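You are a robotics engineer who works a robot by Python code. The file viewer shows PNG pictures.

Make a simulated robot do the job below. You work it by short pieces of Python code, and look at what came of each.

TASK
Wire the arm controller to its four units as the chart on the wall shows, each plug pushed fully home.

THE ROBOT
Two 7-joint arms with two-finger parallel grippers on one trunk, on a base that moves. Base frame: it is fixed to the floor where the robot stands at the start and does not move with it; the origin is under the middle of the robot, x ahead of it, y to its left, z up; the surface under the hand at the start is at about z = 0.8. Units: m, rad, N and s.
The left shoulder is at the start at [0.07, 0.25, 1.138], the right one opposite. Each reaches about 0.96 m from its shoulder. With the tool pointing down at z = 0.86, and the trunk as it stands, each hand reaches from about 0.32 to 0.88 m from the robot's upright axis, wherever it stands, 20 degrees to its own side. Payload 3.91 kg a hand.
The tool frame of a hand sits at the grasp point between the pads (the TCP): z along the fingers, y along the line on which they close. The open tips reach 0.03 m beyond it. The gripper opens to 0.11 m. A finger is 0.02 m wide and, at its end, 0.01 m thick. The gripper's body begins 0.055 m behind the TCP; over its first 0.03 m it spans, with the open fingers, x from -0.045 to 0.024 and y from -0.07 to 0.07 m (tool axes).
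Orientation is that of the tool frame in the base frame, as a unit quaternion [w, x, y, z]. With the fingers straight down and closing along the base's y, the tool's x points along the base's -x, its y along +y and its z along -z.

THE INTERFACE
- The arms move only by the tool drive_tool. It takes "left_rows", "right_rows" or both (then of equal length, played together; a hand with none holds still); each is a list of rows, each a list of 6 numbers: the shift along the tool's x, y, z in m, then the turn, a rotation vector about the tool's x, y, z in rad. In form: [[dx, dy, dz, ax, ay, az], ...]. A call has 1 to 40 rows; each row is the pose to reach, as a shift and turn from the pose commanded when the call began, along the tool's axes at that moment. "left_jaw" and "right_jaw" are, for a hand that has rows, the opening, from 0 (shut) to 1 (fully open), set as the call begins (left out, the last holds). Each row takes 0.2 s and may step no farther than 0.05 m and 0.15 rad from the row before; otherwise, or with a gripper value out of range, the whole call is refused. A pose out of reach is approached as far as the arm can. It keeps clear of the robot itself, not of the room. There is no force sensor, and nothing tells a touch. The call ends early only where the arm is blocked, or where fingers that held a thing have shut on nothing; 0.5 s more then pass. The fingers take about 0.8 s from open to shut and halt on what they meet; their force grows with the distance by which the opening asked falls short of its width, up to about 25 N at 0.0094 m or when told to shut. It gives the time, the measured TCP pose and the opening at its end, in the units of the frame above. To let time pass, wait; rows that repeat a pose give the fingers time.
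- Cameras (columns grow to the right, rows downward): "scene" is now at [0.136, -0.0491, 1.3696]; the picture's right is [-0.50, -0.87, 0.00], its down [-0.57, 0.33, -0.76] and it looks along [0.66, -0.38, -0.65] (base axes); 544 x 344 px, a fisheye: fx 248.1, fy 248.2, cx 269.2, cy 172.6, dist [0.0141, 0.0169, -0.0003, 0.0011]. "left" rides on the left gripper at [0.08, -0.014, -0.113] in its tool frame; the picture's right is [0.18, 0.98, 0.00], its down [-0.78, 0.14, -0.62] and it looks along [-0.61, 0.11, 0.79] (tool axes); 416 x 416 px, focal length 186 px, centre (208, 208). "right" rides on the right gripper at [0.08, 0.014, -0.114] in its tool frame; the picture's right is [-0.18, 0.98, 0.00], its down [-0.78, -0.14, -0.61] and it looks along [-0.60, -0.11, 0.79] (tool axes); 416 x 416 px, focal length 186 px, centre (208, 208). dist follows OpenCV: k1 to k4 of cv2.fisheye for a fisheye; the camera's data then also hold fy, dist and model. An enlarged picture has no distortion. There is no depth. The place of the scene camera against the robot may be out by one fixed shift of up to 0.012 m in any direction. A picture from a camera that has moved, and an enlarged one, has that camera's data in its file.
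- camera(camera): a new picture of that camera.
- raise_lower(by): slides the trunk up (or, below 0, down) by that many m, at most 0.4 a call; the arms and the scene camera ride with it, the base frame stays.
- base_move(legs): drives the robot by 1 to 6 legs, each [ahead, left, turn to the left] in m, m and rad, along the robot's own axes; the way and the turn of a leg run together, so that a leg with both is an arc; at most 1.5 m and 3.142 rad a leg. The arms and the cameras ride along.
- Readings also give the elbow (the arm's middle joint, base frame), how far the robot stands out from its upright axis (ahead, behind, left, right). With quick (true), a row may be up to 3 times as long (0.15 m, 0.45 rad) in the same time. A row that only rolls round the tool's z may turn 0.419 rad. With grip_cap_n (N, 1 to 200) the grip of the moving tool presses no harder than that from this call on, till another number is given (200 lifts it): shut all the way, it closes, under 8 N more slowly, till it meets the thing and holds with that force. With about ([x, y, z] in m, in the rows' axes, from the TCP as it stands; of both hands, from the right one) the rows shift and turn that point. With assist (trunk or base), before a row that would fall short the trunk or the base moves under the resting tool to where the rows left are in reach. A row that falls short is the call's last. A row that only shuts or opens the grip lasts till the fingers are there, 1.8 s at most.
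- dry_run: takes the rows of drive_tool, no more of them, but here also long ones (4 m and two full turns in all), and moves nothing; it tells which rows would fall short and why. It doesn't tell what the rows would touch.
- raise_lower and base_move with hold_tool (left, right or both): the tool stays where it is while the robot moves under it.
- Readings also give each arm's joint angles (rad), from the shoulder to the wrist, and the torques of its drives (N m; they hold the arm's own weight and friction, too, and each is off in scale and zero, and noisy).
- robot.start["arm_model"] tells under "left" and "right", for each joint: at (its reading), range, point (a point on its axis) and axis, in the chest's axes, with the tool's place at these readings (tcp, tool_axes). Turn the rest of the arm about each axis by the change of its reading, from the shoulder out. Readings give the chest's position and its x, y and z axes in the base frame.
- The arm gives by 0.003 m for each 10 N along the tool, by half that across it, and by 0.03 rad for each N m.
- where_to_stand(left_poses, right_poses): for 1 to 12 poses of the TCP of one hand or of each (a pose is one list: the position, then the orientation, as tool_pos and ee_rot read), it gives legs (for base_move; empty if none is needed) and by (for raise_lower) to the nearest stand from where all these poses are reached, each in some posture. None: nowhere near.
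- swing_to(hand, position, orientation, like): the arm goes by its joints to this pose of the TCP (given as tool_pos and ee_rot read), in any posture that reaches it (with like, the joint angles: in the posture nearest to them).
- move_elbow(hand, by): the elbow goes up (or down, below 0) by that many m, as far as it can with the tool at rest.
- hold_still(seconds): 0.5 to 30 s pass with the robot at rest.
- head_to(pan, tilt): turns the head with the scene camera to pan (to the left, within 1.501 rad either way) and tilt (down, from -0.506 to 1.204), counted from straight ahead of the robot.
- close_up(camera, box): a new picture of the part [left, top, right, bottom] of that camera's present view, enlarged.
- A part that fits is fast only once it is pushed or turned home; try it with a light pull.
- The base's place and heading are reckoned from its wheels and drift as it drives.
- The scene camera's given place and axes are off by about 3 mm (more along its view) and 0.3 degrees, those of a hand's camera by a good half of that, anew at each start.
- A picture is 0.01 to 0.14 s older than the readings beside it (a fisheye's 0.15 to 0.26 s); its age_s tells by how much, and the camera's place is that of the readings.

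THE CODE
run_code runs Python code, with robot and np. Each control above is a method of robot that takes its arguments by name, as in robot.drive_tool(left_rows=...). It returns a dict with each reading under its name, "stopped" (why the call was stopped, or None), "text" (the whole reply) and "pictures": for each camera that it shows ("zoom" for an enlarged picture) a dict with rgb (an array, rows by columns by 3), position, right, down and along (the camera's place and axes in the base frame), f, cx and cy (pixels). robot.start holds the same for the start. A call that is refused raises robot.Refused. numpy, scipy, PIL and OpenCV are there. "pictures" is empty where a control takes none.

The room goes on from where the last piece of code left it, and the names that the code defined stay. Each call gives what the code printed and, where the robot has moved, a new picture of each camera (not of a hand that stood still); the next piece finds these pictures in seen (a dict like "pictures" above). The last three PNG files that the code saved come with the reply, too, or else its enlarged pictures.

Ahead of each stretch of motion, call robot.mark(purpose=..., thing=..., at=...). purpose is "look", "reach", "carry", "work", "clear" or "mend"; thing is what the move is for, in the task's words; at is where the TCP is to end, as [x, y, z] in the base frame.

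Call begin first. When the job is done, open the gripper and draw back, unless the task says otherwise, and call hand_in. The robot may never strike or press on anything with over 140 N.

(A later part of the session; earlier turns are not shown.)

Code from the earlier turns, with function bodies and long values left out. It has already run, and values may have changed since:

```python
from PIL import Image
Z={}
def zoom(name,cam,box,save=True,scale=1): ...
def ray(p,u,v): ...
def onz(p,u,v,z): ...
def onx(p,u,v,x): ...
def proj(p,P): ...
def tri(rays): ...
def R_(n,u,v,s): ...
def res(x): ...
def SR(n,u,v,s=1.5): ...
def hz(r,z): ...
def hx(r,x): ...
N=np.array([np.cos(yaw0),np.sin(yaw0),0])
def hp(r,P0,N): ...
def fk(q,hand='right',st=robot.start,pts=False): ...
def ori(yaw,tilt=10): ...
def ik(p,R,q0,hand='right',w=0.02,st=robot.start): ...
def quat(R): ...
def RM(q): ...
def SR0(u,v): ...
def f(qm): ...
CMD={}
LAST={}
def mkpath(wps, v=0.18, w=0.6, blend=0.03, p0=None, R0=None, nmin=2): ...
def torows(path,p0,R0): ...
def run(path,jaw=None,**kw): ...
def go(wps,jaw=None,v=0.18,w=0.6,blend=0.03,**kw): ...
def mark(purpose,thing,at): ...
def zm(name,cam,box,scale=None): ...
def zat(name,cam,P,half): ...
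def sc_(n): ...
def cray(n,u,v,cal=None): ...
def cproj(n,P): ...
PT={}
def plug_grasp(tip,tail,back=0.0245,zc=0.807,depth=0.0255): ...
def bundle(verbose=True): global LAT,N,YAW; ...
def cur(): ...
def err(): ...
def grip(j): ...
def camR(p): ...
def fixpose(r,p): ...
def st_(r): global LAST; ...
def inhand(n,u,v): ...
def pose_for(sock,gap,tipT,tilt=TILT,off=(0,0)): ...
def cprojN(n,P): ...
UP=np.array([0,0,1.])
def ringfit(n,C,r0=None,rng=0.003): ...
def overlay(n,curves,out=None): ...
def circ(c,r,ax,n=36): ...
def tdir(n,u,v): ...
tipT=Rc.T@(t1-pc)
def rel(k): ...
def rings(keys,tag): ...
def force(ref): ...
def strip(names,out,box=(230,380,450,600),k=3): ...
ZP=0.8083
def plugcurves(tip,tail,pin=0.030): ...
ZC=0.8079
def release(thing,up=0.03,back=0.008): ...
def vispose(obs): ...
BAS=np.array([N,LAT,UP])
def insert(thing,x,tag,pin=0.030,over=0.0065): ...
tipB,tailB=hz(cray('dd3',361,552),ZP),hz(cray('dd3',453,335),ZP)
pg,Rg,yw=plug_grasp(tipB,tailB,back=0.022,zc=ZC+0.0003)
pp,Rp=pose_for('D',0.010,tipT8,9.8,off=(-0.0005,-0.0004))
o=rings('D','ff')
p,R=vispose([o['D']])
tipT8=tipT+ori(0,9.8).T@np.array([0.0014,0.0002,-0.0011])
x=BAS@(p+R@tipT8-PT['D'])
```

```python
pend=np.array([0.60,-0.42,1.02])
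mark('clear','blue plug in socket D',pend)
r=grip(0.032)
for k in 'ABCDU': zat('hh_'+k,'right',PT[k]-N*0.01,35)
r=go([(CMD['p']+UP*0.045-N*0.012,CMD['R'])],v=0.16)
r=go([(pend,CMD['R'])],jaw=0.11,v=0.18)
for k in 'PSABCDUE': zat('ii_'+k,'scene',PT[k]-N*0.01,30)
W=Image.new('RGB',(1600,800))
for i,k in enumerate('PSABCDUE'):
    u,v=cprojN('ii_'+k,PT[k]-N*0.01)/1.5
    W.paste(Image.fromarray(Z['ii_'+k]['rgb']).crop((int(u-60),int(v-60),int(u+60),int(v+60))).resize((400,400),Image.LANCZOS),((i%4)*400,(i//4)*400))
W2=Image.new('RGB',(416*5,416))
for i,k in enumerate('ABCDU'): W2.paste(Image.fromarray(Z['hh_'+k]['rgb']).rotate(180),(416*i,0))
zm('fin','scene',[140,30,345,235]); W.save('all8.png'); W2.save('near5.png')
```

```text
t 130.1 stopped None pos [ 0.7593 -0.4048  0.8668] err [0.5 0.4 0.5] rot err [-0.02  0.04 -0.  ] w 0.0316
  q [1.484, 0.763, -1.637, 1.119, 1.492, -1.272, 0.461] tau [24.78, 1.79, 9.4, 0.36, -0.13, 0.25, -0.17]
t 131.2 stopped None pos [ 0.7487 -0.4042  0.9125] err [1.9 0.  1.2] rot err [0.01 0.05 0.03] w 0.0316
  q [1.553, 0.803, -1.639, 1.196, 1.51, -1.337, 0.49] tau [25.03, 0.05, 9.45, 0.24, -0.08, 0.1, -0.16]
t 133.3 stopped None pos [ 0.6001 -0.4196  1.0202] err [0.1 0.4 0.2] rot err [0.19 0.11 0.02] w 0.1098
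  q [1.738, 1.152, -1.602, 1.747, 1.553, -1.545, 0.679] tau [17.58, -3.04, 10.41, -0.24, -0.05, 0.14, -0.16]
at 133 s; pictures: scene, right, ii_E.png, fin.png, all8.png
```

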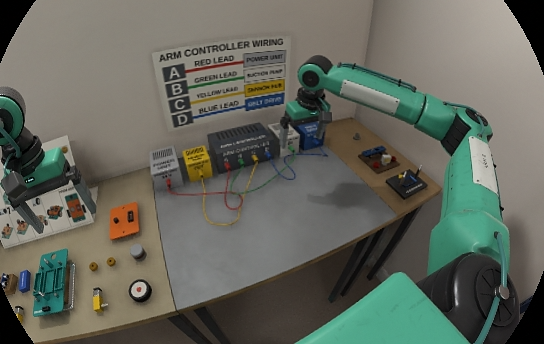

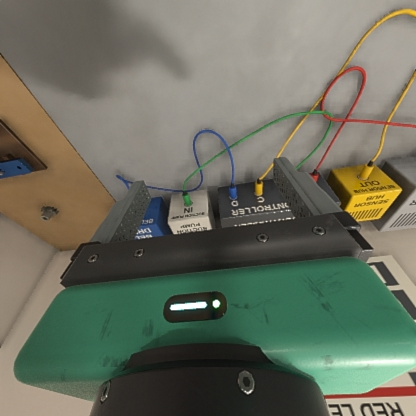

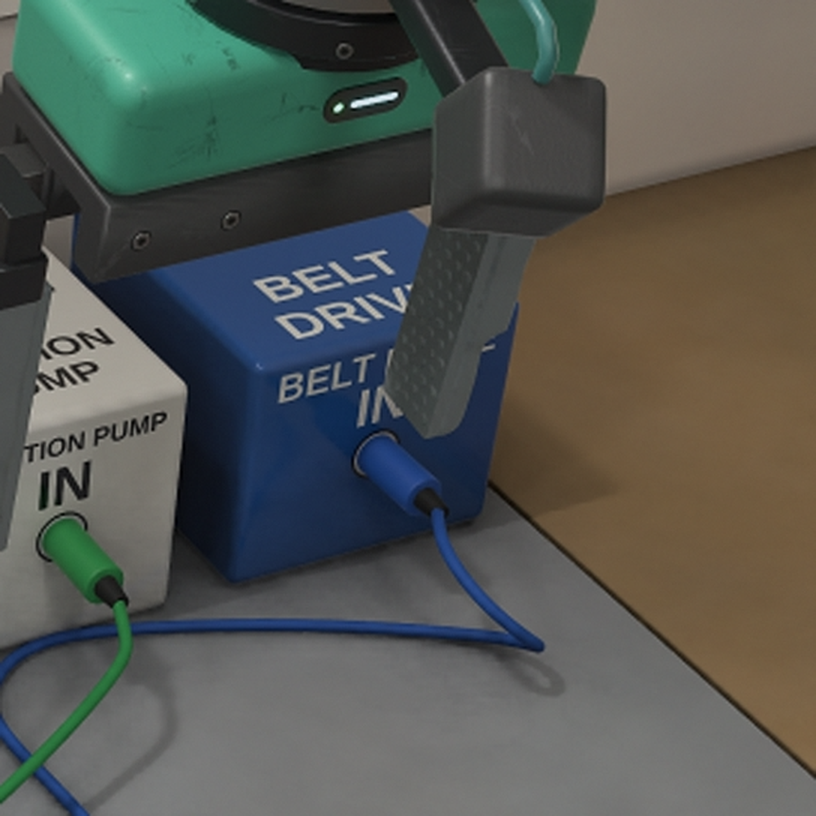

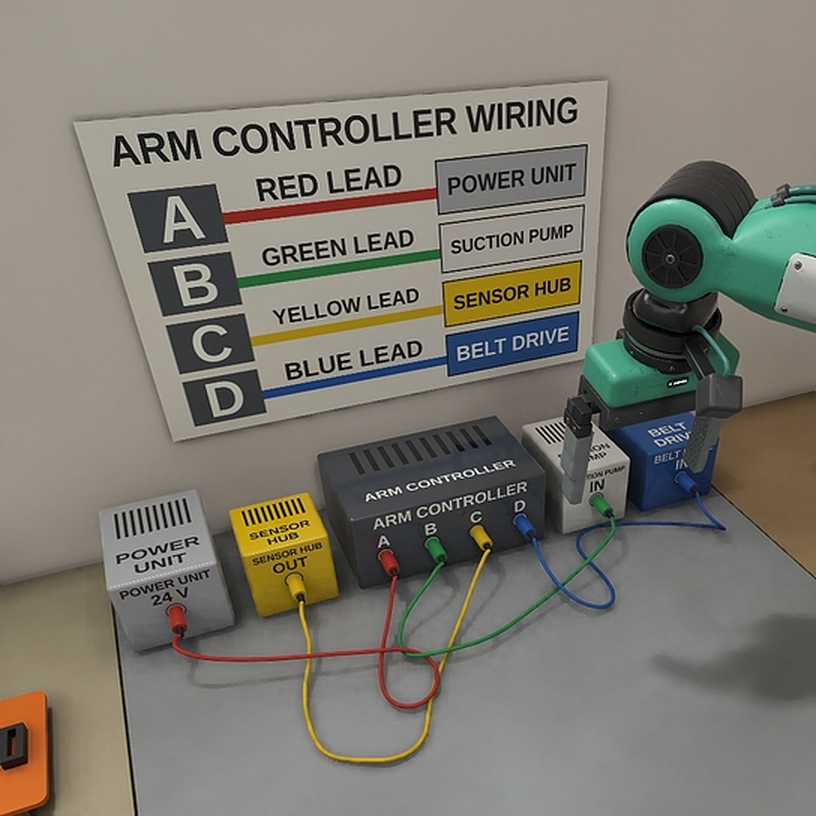

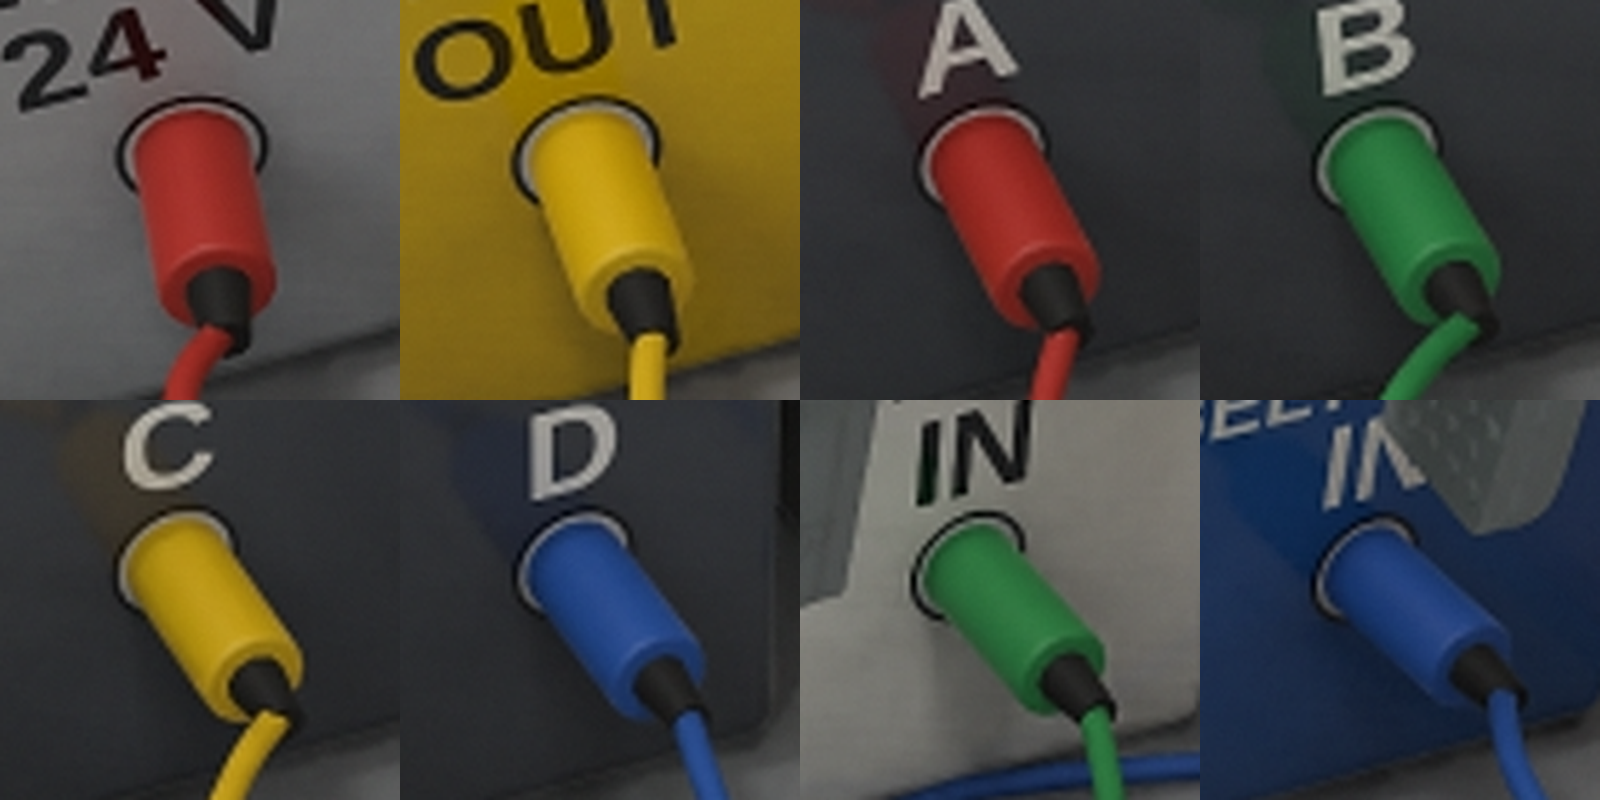

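Request:
hand_in()

```text
Handed in.
```

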